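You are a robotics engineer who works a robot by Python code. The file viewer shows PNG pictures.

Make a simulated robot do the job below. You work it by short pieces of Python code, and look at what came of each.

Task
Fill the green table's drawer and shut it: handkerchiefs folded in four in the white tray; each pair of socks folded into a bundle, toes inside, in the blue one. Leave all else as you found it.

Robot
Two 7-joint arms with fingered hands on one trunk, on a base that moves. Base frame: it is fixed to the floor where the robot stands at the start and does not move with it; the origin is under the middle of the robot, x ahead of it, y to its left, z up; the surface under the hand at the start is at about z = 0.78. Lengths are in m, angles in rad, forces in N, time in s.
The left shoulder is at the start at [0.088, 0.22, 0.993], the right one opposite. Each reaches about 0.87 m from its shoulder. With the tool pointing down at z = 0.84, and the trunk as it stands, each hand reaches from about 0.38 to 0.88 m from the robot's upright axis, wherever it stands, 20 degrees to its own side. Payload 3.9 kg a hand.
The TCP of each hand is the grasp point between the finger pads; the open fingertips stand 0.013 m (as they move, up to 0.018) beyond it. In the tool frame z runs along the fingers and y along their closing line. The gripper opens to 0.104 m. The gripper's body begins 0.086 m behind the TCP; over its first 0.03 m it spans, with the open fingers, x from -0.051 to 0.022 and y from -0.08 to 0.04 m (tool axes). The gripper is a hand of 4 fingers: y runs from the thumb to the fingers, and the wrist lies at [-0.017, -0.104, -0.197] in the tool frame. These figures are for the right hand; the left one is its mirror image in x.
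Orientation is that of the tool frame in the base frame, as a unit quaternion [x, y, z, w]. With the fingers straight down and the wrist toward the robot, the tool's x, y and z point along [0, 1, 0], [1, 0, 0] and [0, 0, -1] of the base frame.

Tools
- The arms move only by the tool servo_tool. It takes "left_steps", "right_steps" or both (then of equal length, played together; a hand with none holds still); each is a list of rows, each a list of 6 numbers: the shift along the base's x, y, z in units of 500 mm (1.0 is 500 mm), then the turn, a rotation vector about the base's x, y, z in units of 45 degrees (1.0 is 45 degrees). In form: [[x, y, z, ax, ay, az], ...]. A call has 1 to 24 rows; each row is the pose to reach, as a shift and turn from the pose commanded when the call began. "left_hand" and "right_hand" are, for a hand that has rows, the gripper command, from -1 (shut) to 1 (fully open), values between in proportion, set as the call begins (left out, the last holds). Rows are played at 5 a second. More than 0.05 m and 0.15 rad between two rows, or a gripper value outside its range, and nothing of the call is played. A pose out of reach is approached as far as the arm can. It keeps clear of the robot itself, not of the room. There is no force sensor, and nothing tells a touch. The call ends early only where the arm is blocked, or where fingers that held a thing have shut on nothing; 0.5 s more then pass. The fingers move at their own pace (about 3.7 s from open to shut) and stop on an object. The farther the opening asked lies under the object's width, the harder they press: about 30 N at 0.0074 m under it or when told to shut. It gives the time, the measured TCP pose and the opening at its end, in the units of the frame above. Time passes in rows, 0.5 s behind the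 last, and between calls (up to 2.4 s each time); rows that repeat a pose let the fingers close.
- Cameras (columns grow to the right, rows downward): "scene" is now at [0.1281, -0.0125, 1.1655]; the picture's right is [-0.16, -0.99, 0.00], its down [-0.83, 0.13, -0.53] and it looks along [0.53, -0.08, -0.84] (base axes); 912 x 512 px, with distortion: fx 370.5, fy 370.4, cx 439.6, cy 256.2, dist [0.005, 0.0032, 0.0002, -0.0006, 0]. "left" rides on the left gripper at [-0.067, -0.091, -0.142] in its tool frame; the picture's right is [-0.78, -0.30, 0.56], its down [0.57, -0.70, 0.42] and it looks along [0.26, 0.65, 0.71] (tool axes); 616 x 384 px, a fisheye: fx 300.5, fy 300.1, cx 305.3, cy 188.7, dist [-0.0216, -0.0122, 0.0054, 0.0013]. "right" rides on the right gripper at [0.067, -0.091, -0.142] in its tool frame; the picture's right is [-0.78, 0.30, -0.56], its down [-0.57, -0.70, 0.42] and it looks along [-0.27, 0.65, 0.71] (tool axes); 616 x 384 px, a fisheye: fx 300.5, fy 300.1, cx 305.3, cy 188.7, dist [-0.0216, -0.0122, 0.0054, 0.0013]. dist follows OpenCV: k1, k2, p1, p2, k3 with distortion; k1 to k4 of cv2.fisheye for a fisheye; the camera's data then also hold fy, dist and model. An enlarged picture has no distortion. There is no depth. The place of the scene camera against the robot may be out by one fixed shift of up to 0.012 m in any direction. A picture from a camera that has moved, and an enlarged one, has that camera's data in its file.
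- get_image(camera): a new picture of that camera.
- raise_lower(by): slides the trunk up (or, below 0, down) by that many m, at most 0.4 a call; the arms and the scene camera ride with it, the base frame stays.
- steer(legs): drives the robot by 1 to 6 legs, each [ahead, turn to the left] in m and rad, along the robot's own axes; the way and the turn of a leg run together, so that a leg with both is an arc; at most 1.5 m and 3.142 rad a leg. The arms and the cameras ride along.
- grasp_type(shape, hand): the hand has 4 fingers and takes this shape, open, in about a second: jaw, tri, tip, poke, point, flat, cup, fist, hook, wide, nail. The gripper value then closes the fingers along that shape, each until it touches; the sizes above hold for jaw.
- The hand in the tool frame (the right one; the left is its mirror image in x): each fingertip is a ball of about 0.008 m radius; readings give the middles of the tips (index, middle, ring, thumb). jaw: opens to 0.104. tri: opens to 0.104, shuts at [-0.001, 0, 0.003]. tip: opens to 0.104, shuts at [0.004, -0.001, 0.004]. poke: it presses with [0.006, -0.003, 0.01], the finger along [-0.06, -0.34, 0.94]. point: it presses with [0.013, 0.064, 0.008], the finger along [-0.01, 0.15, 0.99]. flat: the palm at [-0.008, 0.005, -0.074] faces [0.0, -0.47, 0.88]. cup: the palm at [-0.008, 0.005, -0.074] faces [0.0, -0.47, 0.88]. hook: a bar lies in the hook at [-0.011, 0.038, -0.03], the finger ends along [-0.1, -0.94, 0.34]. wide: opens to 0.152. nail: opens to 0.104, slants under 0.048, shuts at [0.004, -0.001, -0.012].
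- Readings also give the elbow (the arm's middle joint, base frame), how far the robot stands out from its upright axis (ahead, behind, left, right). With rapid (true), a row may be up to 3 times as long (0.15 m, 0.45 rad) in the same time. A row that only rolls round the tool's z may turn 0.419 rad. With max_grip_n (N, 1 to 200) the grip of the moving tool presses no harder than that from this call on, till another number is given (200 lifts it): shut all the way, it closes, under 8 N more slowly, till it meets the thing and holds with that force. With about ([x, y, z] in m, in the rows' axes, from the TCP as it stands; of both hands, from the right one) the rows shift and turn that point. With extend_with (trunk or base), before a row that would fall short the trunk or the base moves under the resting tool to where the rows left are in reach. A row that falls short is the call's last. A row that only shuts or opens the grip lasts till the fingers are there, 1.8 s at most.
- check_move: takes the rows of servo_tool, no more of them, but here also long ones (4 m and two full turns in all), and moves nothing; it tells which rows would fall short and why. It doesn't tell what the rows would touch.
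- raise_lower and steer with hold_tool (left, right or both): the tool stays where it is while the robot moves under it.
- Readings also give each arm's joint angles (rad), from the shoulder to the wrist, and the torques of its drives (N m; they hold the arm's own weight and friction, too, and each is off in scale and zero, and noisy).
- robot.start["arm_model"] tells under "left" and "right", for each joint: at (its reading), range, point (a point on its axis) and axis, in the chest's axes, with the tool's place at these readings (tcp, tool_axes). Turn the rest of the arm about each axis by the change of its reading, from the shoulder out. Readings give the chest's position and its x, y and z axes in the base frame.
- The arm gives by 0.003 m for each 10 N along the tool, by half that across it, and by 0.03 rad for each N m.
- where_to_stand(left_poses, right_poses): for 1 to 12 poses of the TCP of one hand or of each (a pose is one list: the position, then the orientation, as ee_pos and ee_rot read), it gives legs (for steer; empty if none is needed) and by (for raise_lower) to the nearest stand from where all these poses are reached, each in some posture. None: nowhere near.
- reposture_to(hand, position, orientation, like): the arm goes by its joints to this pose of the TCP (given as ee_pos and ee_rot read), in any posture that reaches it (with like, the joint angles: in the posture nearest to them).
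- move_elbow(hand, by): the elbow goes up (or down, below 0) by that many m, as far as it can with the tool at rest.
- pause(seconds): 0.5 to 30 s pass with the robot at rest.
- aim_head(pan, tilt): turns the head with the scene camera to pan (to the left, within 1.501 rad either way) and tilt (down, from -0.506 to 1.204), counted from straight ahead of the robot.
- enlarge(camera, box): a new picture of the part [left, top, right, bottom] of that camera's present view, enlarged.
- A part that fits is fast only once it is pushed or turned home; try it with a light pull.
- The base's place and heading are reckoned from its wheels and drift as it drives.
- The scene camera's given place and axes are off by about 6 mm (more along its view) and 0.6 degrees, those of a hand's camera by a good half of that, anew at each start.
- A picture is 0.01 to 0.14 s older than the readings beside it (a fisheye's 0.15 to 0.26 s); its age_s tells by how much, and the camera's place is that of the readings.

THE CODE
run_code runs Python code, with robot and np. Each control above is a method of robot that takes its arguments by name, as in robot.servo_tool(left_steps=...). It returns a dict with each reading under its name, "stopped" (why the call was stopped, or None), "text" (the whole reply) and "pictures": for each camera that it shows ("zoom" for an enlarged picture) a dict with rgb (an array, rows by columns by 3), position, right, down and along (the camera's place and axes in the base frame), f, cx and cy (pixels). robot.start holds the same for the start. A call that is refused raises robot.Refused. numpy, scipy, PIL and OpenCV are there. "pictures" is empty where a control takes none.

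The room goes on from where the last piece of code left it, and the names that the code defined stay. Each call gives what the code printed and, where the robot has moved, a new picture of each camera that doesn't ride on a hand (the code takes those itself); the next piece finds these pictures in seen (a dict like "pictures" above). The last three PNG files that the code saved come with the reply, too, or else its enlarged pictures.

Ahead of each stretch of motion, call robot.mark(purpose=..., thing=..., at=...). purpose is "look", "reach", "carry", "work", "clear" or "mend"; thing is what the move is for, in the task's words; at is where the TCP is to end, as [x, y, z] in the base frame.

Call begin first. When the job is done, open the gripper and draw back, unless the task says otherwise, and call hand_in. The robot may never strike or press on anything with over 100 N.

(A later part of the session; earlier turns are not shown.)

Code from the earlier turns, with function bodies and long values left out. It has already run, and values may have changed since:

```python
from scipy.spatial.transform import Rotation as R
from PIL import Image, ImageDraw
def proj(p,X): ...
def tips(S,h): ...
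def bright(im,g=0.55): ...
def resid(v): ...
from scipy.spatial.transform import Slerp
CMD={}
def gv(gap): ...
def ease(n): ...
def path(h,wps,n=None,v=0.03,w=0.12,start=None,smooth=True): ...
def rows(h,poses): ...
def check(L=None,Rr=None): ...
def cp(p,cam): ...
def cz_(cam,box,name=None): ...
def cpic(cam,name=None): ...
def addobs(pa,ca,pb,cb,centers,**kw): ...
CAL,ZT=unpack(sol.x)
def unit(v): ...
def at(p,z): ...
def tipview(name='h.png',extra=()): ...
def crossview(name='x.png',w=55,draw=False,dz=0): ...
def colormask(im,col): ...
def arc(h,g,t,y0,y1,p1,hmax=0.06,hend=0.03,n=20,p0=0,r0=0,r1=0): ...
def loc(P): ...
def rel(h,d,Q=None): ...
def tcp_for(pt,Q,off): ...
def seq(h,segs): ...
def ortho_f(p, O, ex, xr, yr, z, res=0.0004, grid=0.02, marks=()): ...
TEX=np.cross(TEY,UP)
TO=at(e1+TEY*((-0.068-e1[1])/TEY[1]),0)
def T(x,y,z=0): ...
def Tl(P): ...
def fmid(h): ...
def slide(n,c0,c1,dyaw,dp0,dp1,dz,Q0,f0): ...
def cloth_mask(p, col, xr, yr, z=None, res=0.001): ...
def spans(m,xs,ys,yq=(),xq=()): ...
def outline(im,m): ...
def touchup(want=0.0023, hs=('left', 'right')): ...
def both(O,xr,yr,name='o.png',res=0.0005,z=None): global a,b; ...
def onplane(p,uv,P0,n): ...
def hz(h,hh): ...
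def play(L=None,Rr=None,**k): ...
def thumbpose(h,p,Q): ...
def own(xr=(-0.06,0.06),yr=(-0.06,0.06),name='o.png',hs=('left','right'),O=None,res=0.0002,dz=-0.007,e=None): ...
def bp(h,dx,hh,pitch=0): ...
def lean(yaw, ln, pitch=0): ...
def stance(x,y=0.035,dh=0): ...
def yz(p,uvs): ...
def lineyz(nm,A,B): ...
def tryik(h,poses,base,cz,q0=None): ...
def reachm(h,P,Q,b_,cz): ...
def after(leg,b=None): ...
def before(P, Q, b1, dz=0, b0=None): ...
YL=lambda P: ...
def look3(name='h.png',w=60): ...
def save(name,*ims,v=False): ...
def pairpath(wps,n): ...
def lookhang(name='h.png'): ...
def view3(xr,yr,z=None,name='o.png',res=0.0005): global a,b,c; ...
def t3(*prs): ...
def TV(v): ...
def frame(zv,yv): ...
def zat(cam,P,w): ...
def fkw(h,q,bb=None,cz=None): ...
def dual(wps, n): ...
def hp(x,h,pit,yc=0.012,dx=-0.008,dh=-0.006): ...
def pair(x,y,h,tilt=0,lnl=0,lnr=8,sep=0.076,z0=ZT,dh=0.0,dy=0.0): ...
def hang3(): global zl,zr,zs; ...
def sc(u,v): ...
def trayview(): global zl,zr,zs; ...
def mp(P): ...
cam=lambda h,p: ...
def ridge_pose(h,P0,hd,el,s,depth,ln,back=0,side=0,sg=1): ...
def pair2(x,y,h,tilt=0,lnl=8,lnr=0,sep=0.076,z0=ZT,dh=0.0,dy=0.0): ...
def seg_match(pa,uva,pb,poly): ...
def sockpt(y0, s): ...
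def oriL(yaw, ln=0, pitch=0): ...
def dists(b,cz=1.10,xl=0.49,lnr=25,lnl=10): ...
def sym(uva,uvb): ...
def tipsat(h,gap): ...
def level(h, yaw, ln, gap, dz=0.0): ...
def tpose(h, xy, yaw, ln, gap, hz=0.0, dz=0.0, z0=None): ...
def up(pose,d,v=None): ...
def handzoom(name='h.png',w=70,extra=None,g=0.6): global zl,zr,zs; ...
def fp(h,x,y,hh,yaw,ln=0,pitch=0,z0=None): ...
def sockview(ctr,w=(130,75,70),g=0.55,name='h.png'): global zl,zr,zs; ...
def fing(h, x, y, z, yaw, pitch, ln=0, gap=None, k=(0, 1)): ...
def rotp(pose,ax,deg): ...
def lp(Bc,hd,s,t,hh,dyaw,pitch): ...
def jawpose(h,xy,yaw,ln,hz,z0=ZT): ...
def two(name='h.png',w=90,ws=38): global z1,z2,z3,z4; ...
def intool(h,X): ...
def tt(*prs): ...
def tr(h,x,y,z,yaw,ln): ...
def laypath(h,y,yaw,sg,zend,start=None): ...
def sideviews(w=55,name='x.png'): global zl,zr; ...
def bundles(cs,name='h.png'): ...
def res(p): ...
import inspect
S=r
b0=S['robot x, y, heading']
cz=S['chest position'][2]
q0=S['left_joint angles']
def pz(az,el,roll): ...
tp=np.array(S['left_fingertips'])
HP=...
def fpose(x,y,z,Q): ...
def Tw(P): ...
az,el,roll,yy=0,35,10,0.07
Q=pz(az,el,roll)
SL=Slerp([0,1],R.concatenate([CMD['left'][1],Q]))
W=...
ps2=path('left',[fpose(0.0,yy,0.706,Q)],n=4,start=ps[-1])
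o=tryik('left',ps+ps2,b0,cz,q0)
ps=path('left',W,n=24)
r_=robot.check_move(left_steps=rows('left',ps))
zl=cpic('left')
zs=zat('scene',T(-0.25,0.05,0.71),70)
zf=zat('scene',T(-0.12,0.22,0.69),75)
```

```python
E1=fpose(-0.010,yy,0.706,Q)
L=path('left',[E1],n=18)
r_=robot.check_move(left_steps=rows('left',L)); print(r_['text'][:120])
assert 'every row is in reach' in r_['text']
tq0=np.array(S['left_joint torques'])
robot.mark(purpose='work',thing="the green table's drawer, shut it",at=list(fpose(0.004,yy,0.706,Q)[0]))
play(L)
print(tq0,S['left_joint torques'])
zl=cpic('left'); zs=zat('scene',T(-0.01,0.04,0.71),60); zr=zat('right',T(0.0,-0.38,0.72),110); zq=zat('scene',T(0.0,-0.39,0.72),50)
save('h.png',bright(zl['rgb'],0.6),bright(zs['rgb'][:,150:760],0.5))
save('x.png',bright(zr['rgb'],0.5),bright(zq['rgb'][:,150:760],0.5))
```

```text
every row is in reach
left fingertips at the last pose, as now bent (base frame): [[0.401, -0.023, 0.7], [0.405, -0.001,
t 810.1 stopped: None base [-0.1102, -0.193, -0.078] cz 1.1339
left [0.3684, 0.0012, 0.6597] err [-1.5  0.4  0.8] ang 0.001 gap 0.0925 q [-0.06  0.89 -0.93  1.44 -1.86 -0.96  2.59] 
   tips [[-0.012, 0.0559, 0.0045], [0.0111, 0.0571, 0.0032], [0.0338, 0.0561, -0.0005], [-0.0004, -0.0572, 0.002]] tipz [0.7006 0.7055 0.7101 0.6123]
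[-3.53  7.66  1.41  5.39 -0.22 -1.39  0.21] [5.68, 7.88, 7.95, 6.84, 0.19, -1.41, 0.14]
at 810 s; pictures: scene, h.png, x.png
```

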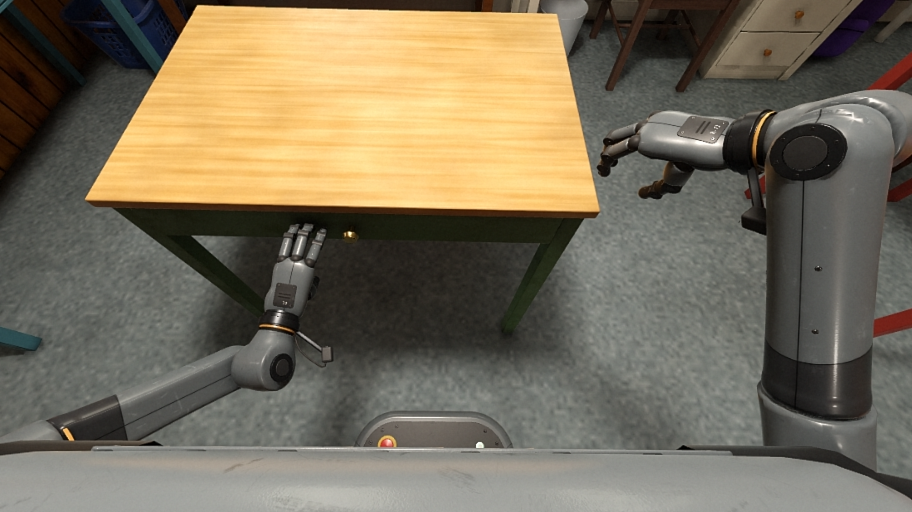

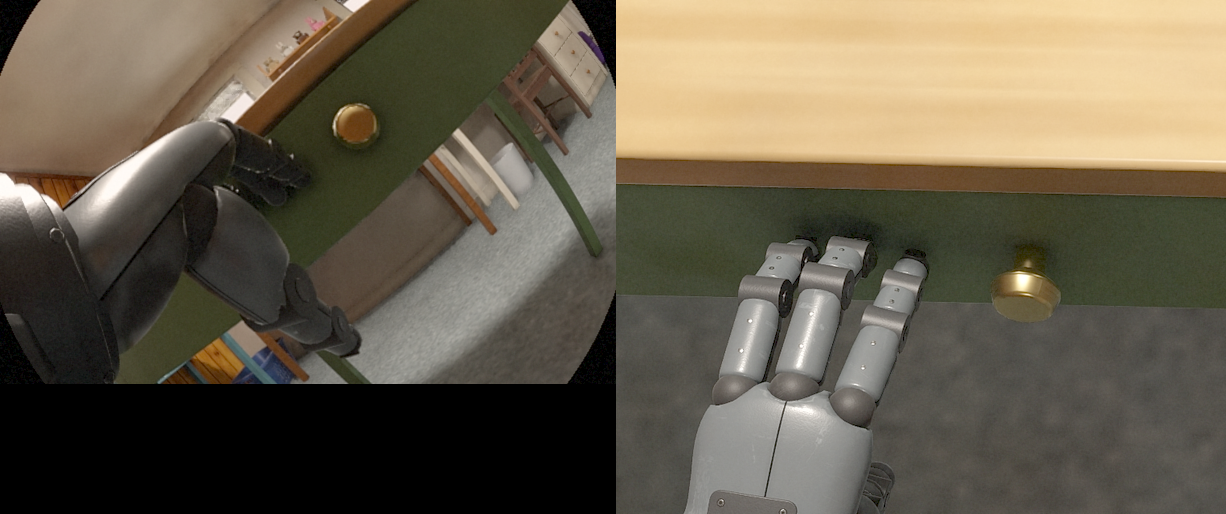

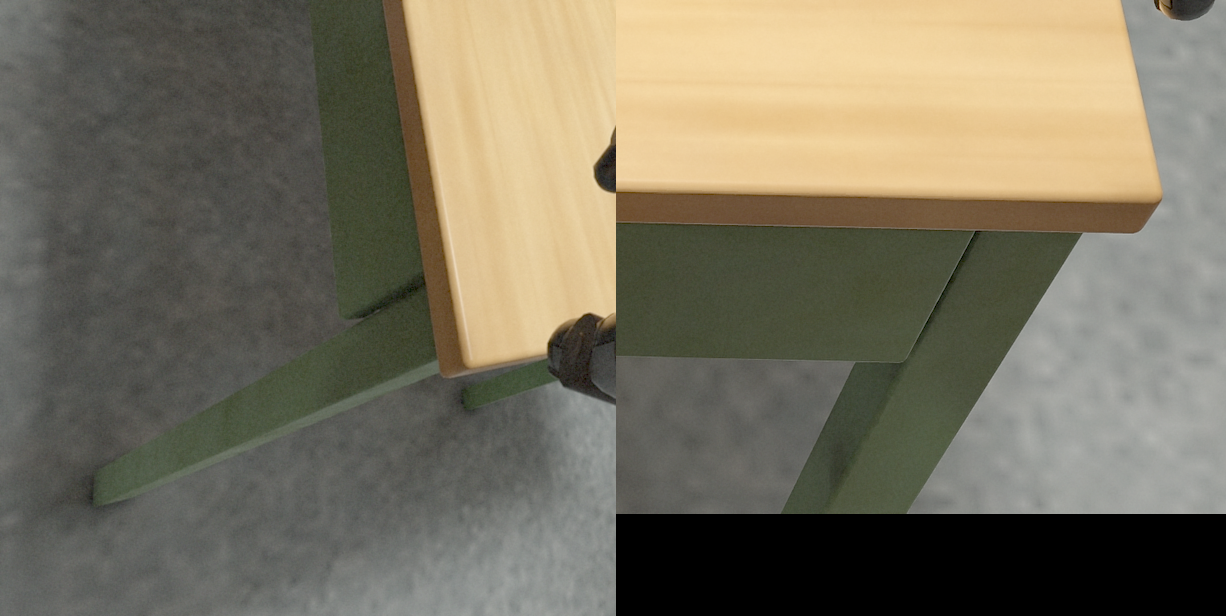

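```python
zk=zat('left',T(-0.02,0.0,0.7066),40); zs2=zat('scene',T(-0.015,0.0,0.7066),25)
zr2=zat('right',T(0.008,-0.385,0.68),45); zq2=zat('scene',T(0.008,-0.385,0.68),25)
im=np.vstack([np.hstack([bright(zk['rgb'],0.55)[51:565],bright(zs2['rgb'],0.5)[:,148:764]]),np.hstack([bright(zr2['rgb'],0.4)[51:565],bright(zq2['rgb'],0.4)[:,148:764]])])
Image.fromarray(im).save('h.png')
print(t3((zr,(340,316)),(zq,(904-616+150,362))))
print(t3((zl,(356,125)),(zs,(1025-616+150,303))))
```

```text
(array([-0.0072, -0.396 ,  0.6634]), ([0.0024208155457347727, 0.0024208155457348815],))
(array([-0.0264, -0.0042,  0.7006]), ([0.0004901077675657245, 0.0004901077675656814],))
at 810 s; pictures: h.png
```

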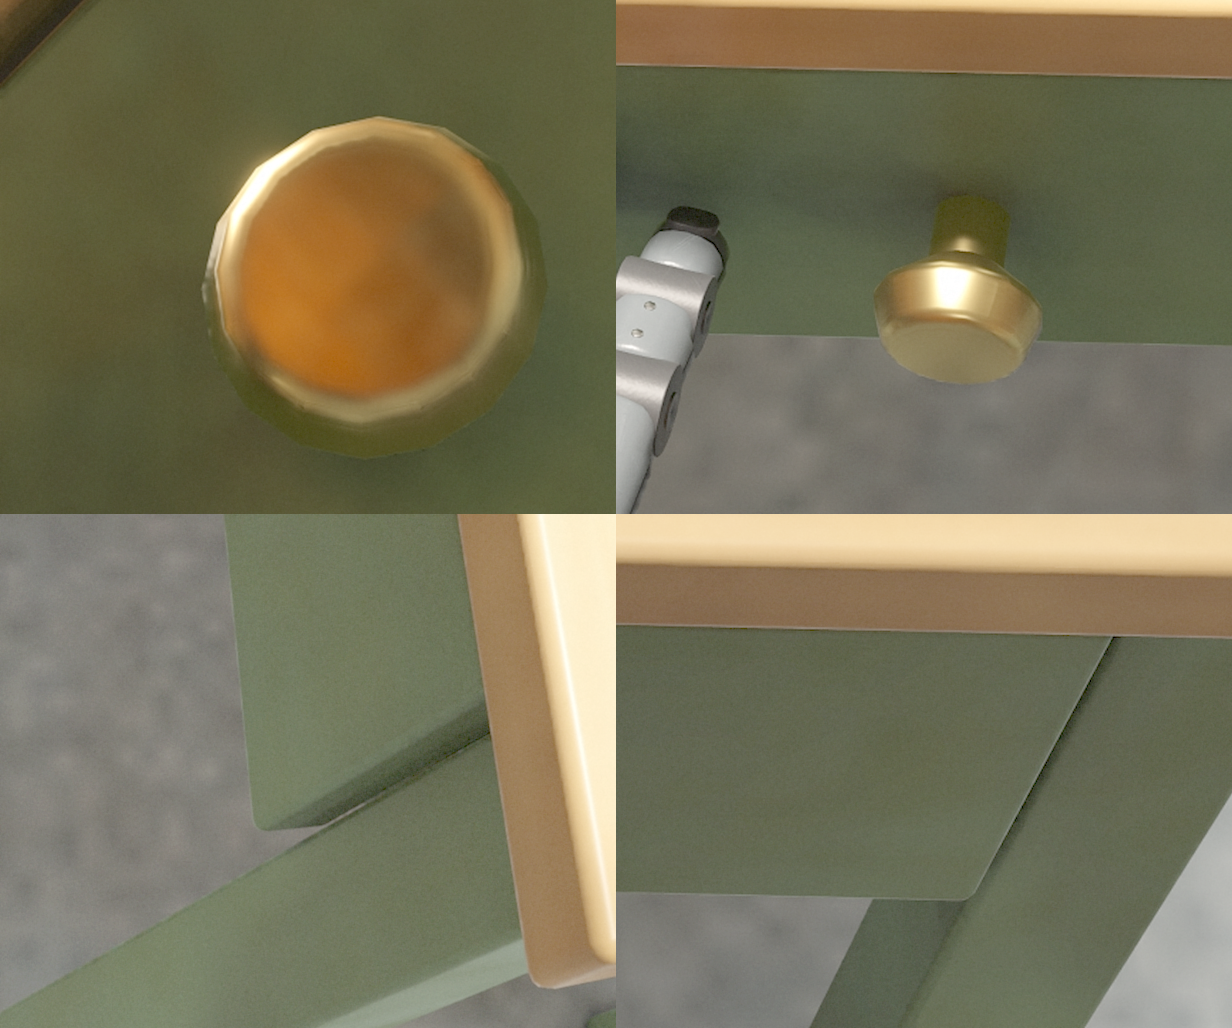

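```python
print(t3((zk,(365,268+51)),(zs2,(486,348))))
print(t3((zr2,(258,828-514+51)),(zq2,(970-616+148,899-514))))
print([np.r_[Tl(p+CAL['left'][6:9]),p[2]].round(4) for p in tips(S,'left')])
# the table top's lower front corner, for reference
zq3=zat('scene',T(0.0,-0.43,0.75),25); zr3=zat('right',T(0.0,-0.43,0.75),70)
p0=robot.start['pictures']['scene']
print(proj(p0,np.array([T(-0.024,0,0.7066)])))
save('x.png',bright(zr3['rgb'],0.5),bright(zq3['rgb'],0.5))
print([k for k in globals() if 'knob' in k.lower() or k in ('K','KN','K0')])
```

```text
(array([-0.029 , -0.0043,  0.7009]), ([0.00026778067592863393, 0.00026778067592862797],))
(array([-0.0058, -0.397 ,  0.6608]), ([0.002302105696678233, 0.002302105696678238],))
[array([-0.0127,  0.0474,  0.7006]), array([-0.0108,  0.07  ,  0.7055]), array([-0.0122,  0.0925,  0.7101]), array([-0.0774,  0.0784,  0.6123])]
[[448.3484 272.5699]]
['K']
at 810 s; pictures: x.png
```

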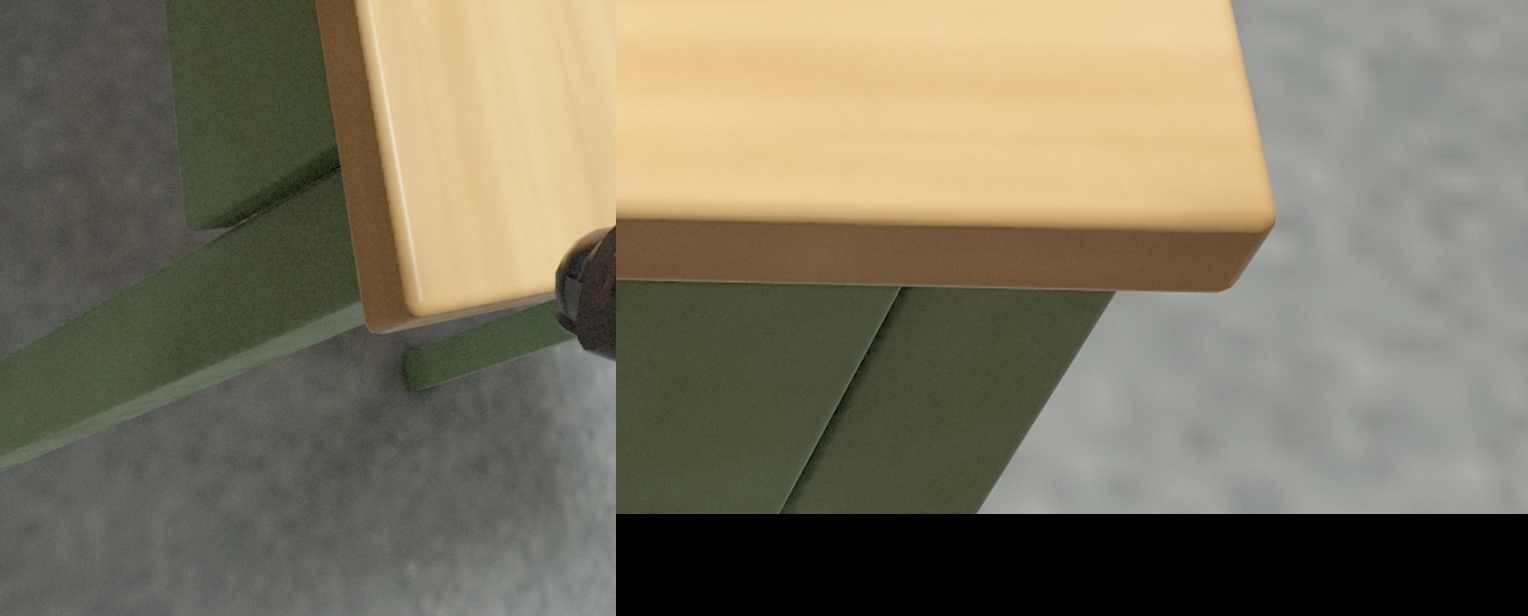

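```python
E2=fpose(0.002,yy,0.706,Q)
robot.mark(purpose='work',thing="the green table's drawer, shut it",at=list(E2[0]))
play(path('left',[E2],n=5))
print(S['left_joint torques'])
def shutview():
    global zk,zs2,zr2,zq2
    zk=zat('left',T(-0.02,0.0,0.7066),40); zs2=zat('scene',T(-0.015,0.0,0.7066),25)
    zr2=zat('right',T(0.008,-0.385,0.68),45); zq2=zat('scene',T(0.008,-0.385,0.68),25)
    im=np.vstack([np.hstack([bright(zk['rgb'],0.55)[51:565],bright(zs2['rgb'],0.5)[:,148:764]]),np.hstack([bright(zr2['rgb'],0.4)[51:565],bright(zq2['rgb'],0.4)[:,148:764]])])
    Image.fromarray(im).save('h.png')
shutview()
print([np.r_[Tl(p+CAL['left'][6:9]),p[2]].round(4) for p in tips(S,'left')])
```

```text
t 811.7 stopped: None base [-0.1103, -0.193, -0.078] cz 1.134
left [0.3769, 0.0003, 0.6605] err [-5.   0.5  1.6] ang 0.009 gap 0.0922 q [-0.04  0.88 -0.93  1.42 -1.86 -0.96  2.59] 
   tips [[-0.012, 0.0559, 0.0045], [0.0117, 0.0543, 0.0042], [0.0338, 0.0561, -0.0005], [-0.0004, -0.0572, 0.002]] tipz [0.7016 0.7039 0.7112 0.6129]
[8.6, 7.26, 9.38, 5.14, 0.66, -0.91, 0.28]
[array([-0.0045,  0.0472,  0.7016]), array([-0.0033,  0.0708,  0.7039]), array([-0.004 ,  0.0922,  0.7112]), array([-0.0685,  0.0782,  0.6129])]
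at 812 s; pictures: scene, h.png
```

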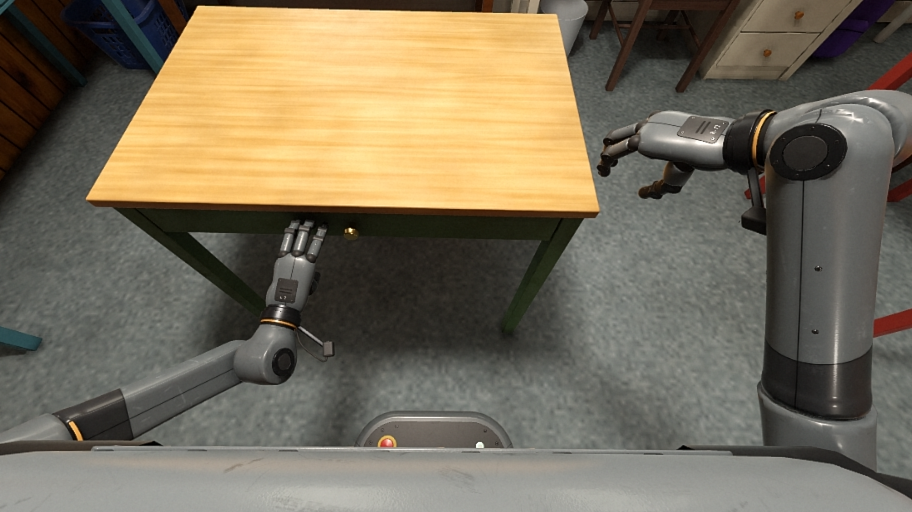

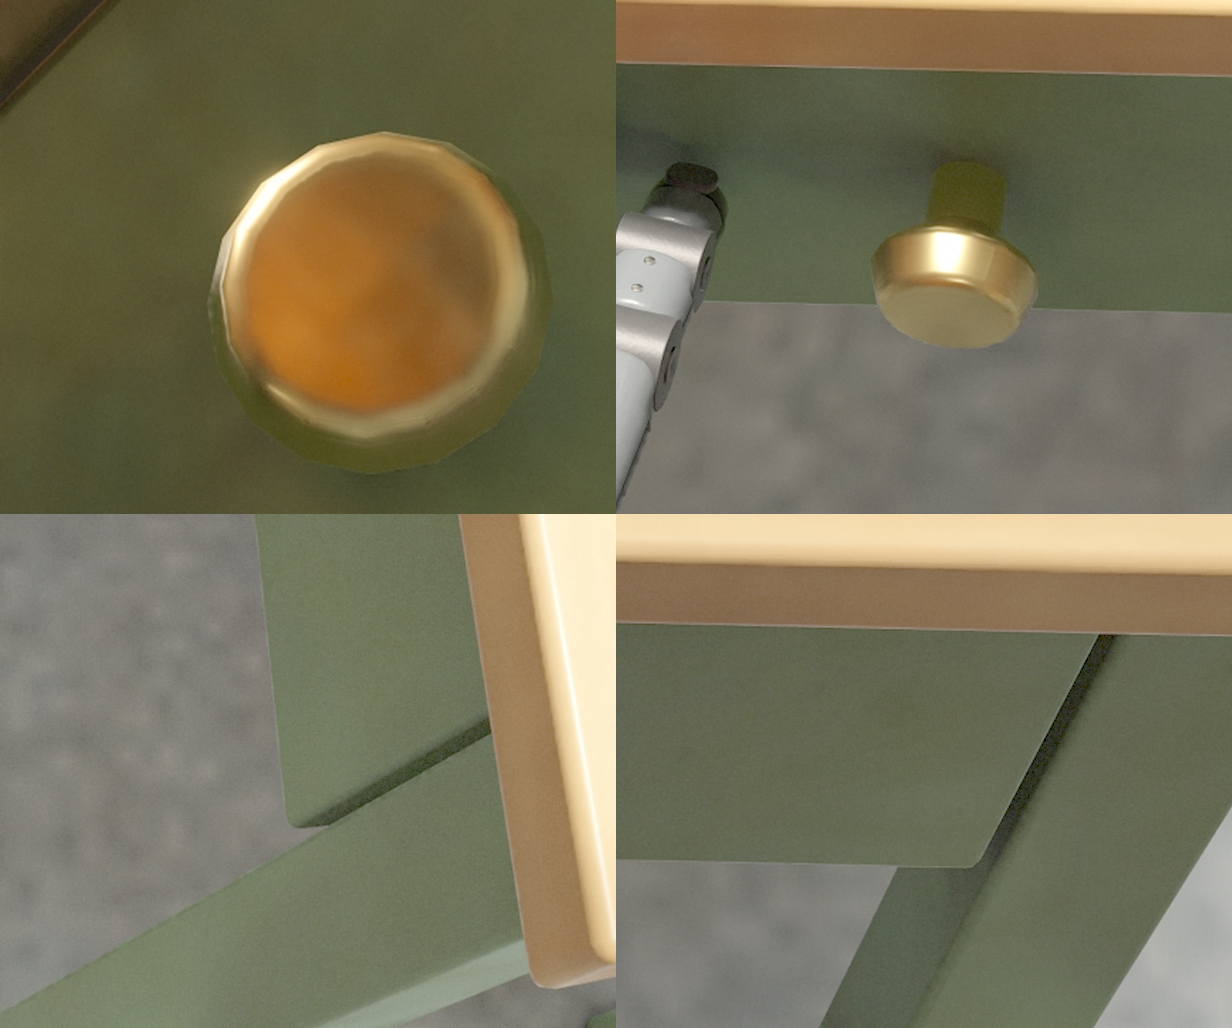

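```python
p0=robot.start['pictures']['scene']
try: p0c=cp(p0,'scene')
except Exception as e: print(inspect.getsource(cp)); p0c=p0
pn=cpic('scene')
print(Tl(np.array(p0c['position'])),p0c['position'][2],Tl(np.array(pn['position'])),pn['position'][2])
zn=zat('scene',T(0.0,0.0,0.71),60)
A0=ortho_f(p0c,TO,TEX,(-0.08,0.08),(-0.16,0.16),0.7066,res=0.0003,grid=0.02)
A1=ortho_f(zn,TO,TEX,(-0.08,0.08),(-0.16,0.16),0.7066,res=0.0003,grid=0.02)
save('o.png',A0,A1)
zn=zat('scene',T(0.0,-0.38,0.70),60)
A0=ortho_f(p0c,TO,TEX,(-0.10,0.10),(0.30,0.50),0.66,res=0.0003,grid=0.02)
A1=ortho_f(zn,TO,TEX,(-0.10,0.10),(0.30,0.50),0.66,res=0.0003,grid=0.02)
save('x.png',A0,A1)
print(t3((zk,(368,282+51)),(zs2,(482,314))))
```

```text
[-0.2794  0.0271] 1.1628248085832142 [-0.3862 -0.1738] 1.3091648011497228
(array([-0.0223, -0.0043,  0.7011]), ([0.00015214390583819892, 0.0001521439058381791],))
at 812 s; pictures: o.png, x.png
```

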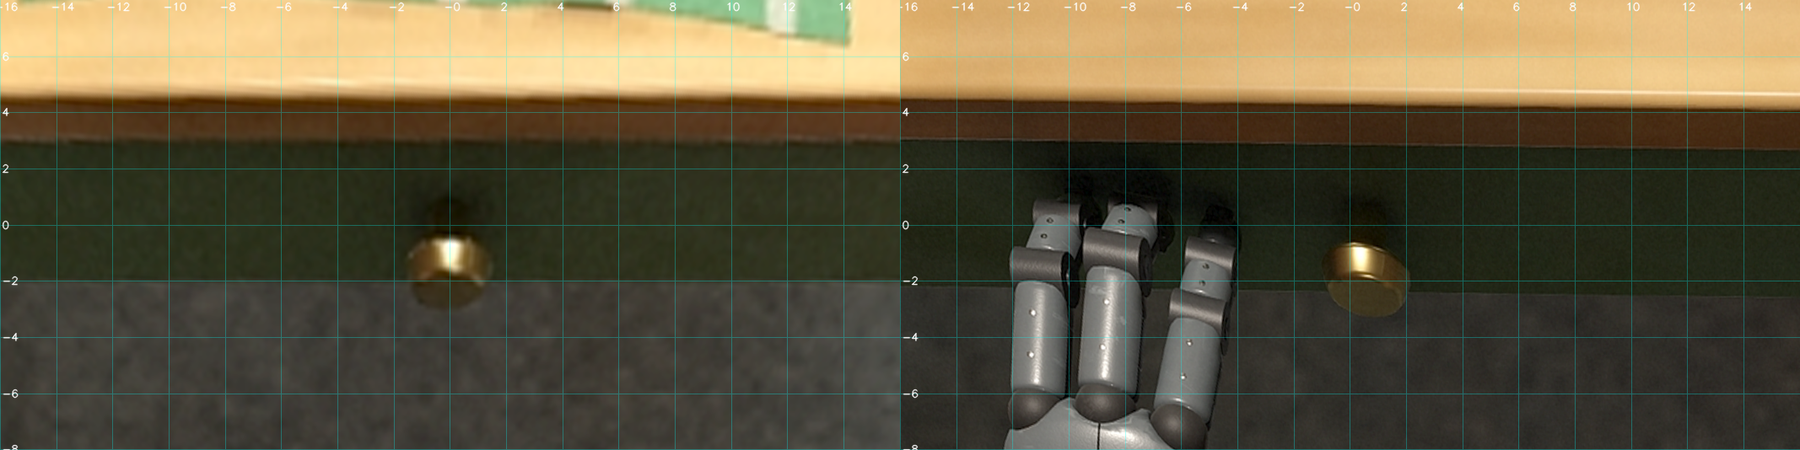

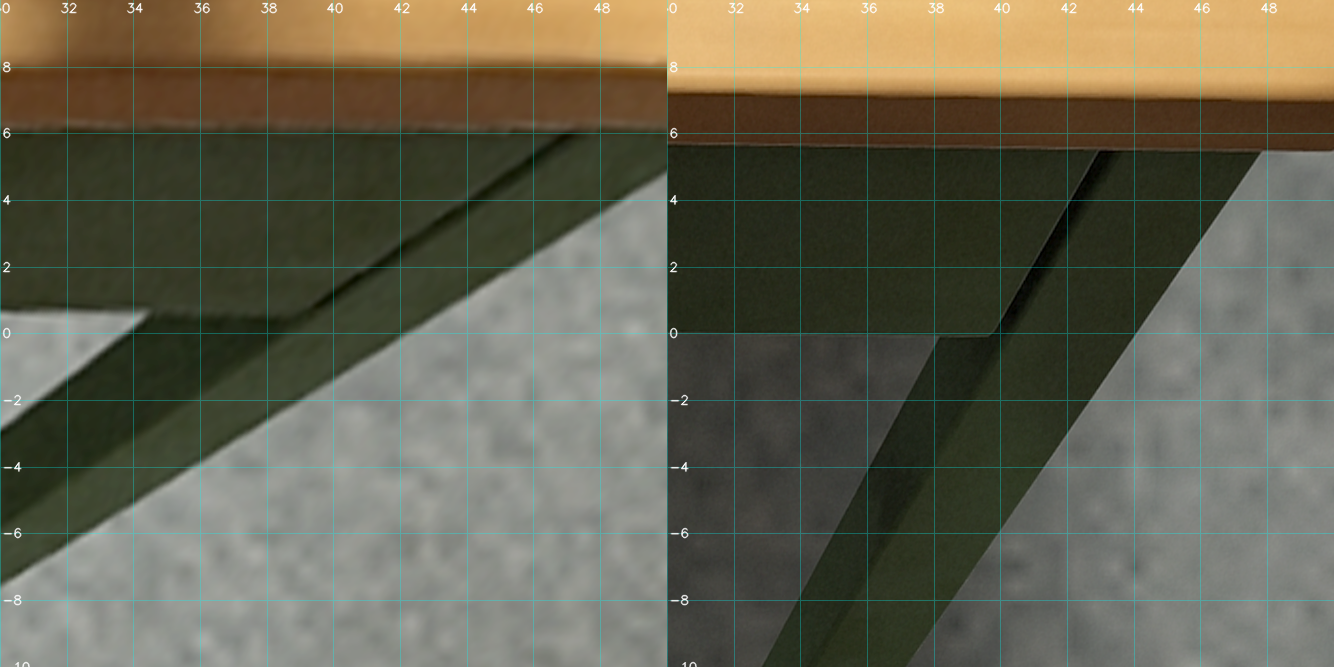

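```python
E3=fpose(-0.15,yy+0.01,0.735,Q)
L=path('left',[E3],n=11)
Pr=(CMD['right'][0]+TV([-0.04,-0.04,-0.015]),CMD['right'][1])
Rr=path('right',[Pr],n=11)
r_=robot.check_move(left_steps=rows('left',L),right_steps=rows('right',Rr)); print(r_['text'][:200])
if 'every row is in reach' not in r_['text']: Rr=[CMD['right']]*11
robot.mark(purpose='clear',thing="the green table's drawer",at=list(E3[0]))
play(L,Rr,gl=0.104,gr=0.104)
zn=zat('scene',T(0.0,0.0,0.71),60)
A0=ortho_f(p0c,TO,TEX,(-0.08,0.08),(-0.16,0.16),0.7066,res=0.0003,grid=0.02)
A1=ortho_f(zn,TO,TEX,(-0.08,0.08),(-0.16,0.16),0.7066,res=0.0003,grid=0.02)
save('o.png',A0,A1)
save('x.png',bright(p0['rgb'],0.8),bright(cpic('left')['rgb'],0.6))
```

```text
every row is in reach
left fingertips at the last pose, as now bent (base frame): [[0.262, -0.002, 0.729], [0.266, 0.021, 0.732], [0.267, 0.043, 0.738], [0.201, 0.035, 0.641]]
right fingertips at the 
t 814.9 stopped: None base [-0.1102, -0.193, -0.078] cz 1.1329
left [0.2306, 0.0229, 0.6883] err [-0.5  1.1  0.4] ang 0.001 gap 0.0945 q [-0.38  1.08 -0.95  1.71 -1.92 -1.17  2.54] 
   tips [[-0.012, 0.0581, 0.0036], [0.0109, 0.0599, 0.0038], [0.0347, 0.0594, -0.0004], [-0.0001, -0.0608, 0.0002]] tipz [0.7314 0.736  0.7414 0.6391]
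right [0.2986, -0.5372, 0.885] err [-1.1  0.5  1.1] ang 0.003 gap 0.1015 q [-0.2   0.49  0.36  2.4   1.14 -1.52 -0.69] 
   tips [[0.0122, 0.0589, 0.0031], [-0.0105, 0.0604, 0.0041], [-0.0299, -0.0075, -0.0536], [0.0001, -0.0607, 0.0004]] tipz [0.8901 0.8933 0.9408 0.8741]
at 817 s; pictures: scene, o.png, x.png
```

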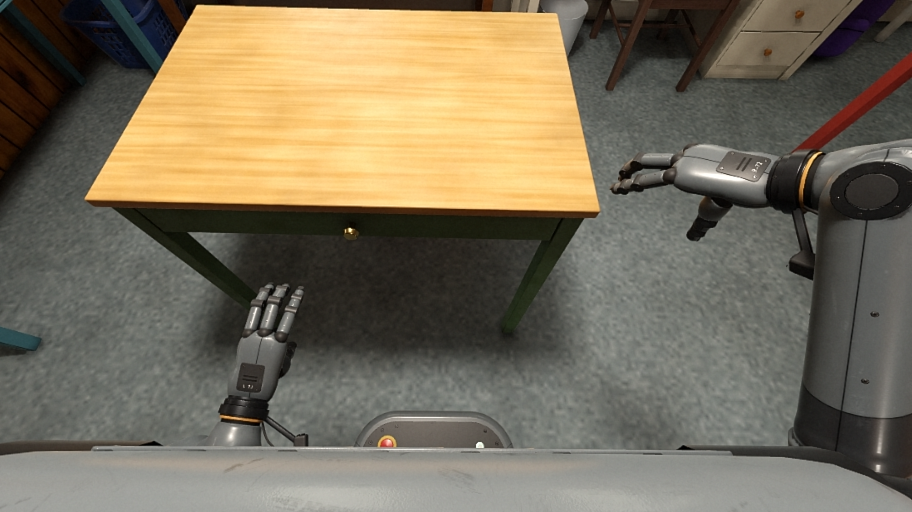

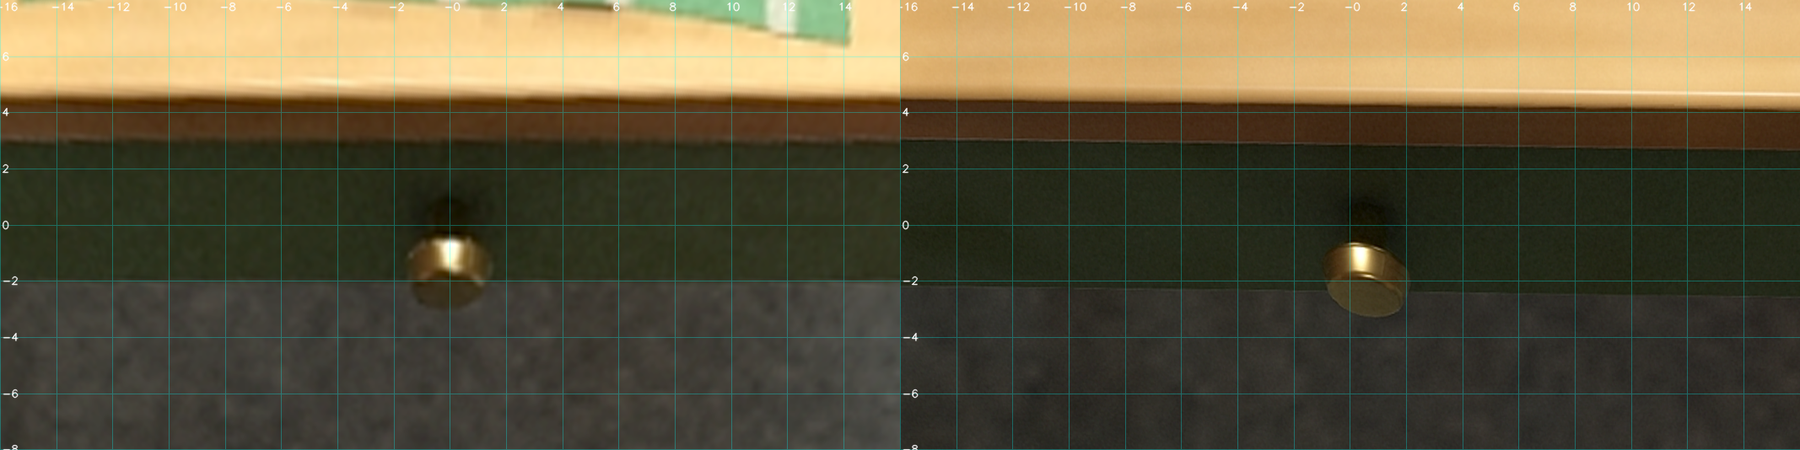

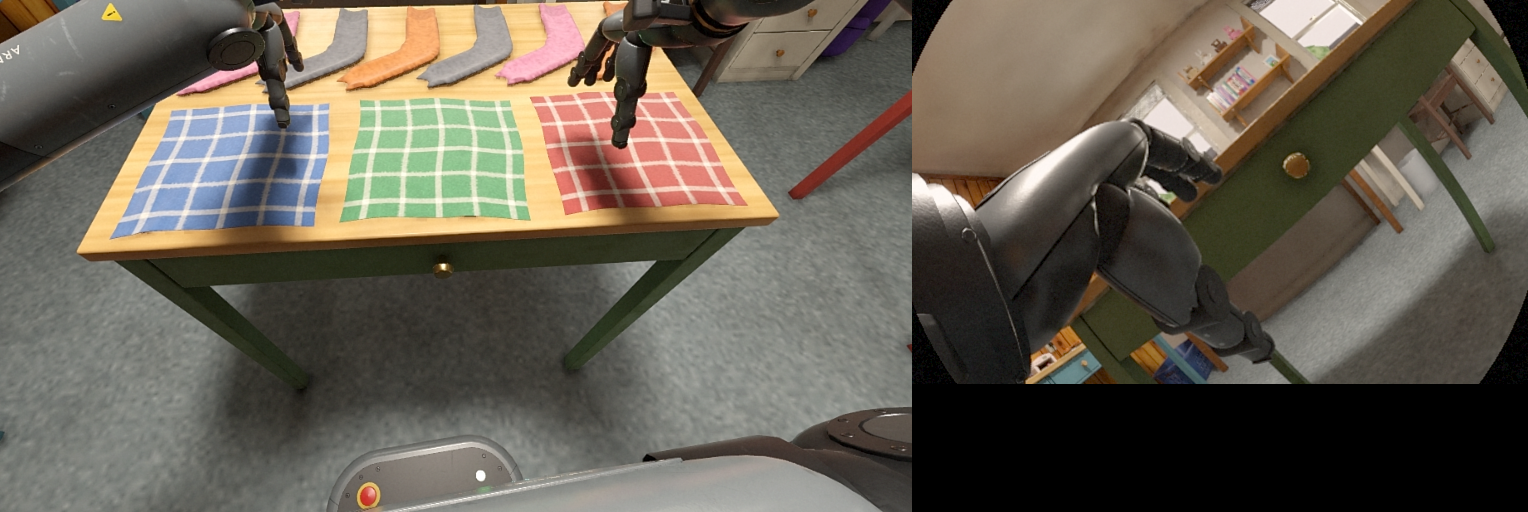

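Request:
hand_in()

```text
Handed in.
```

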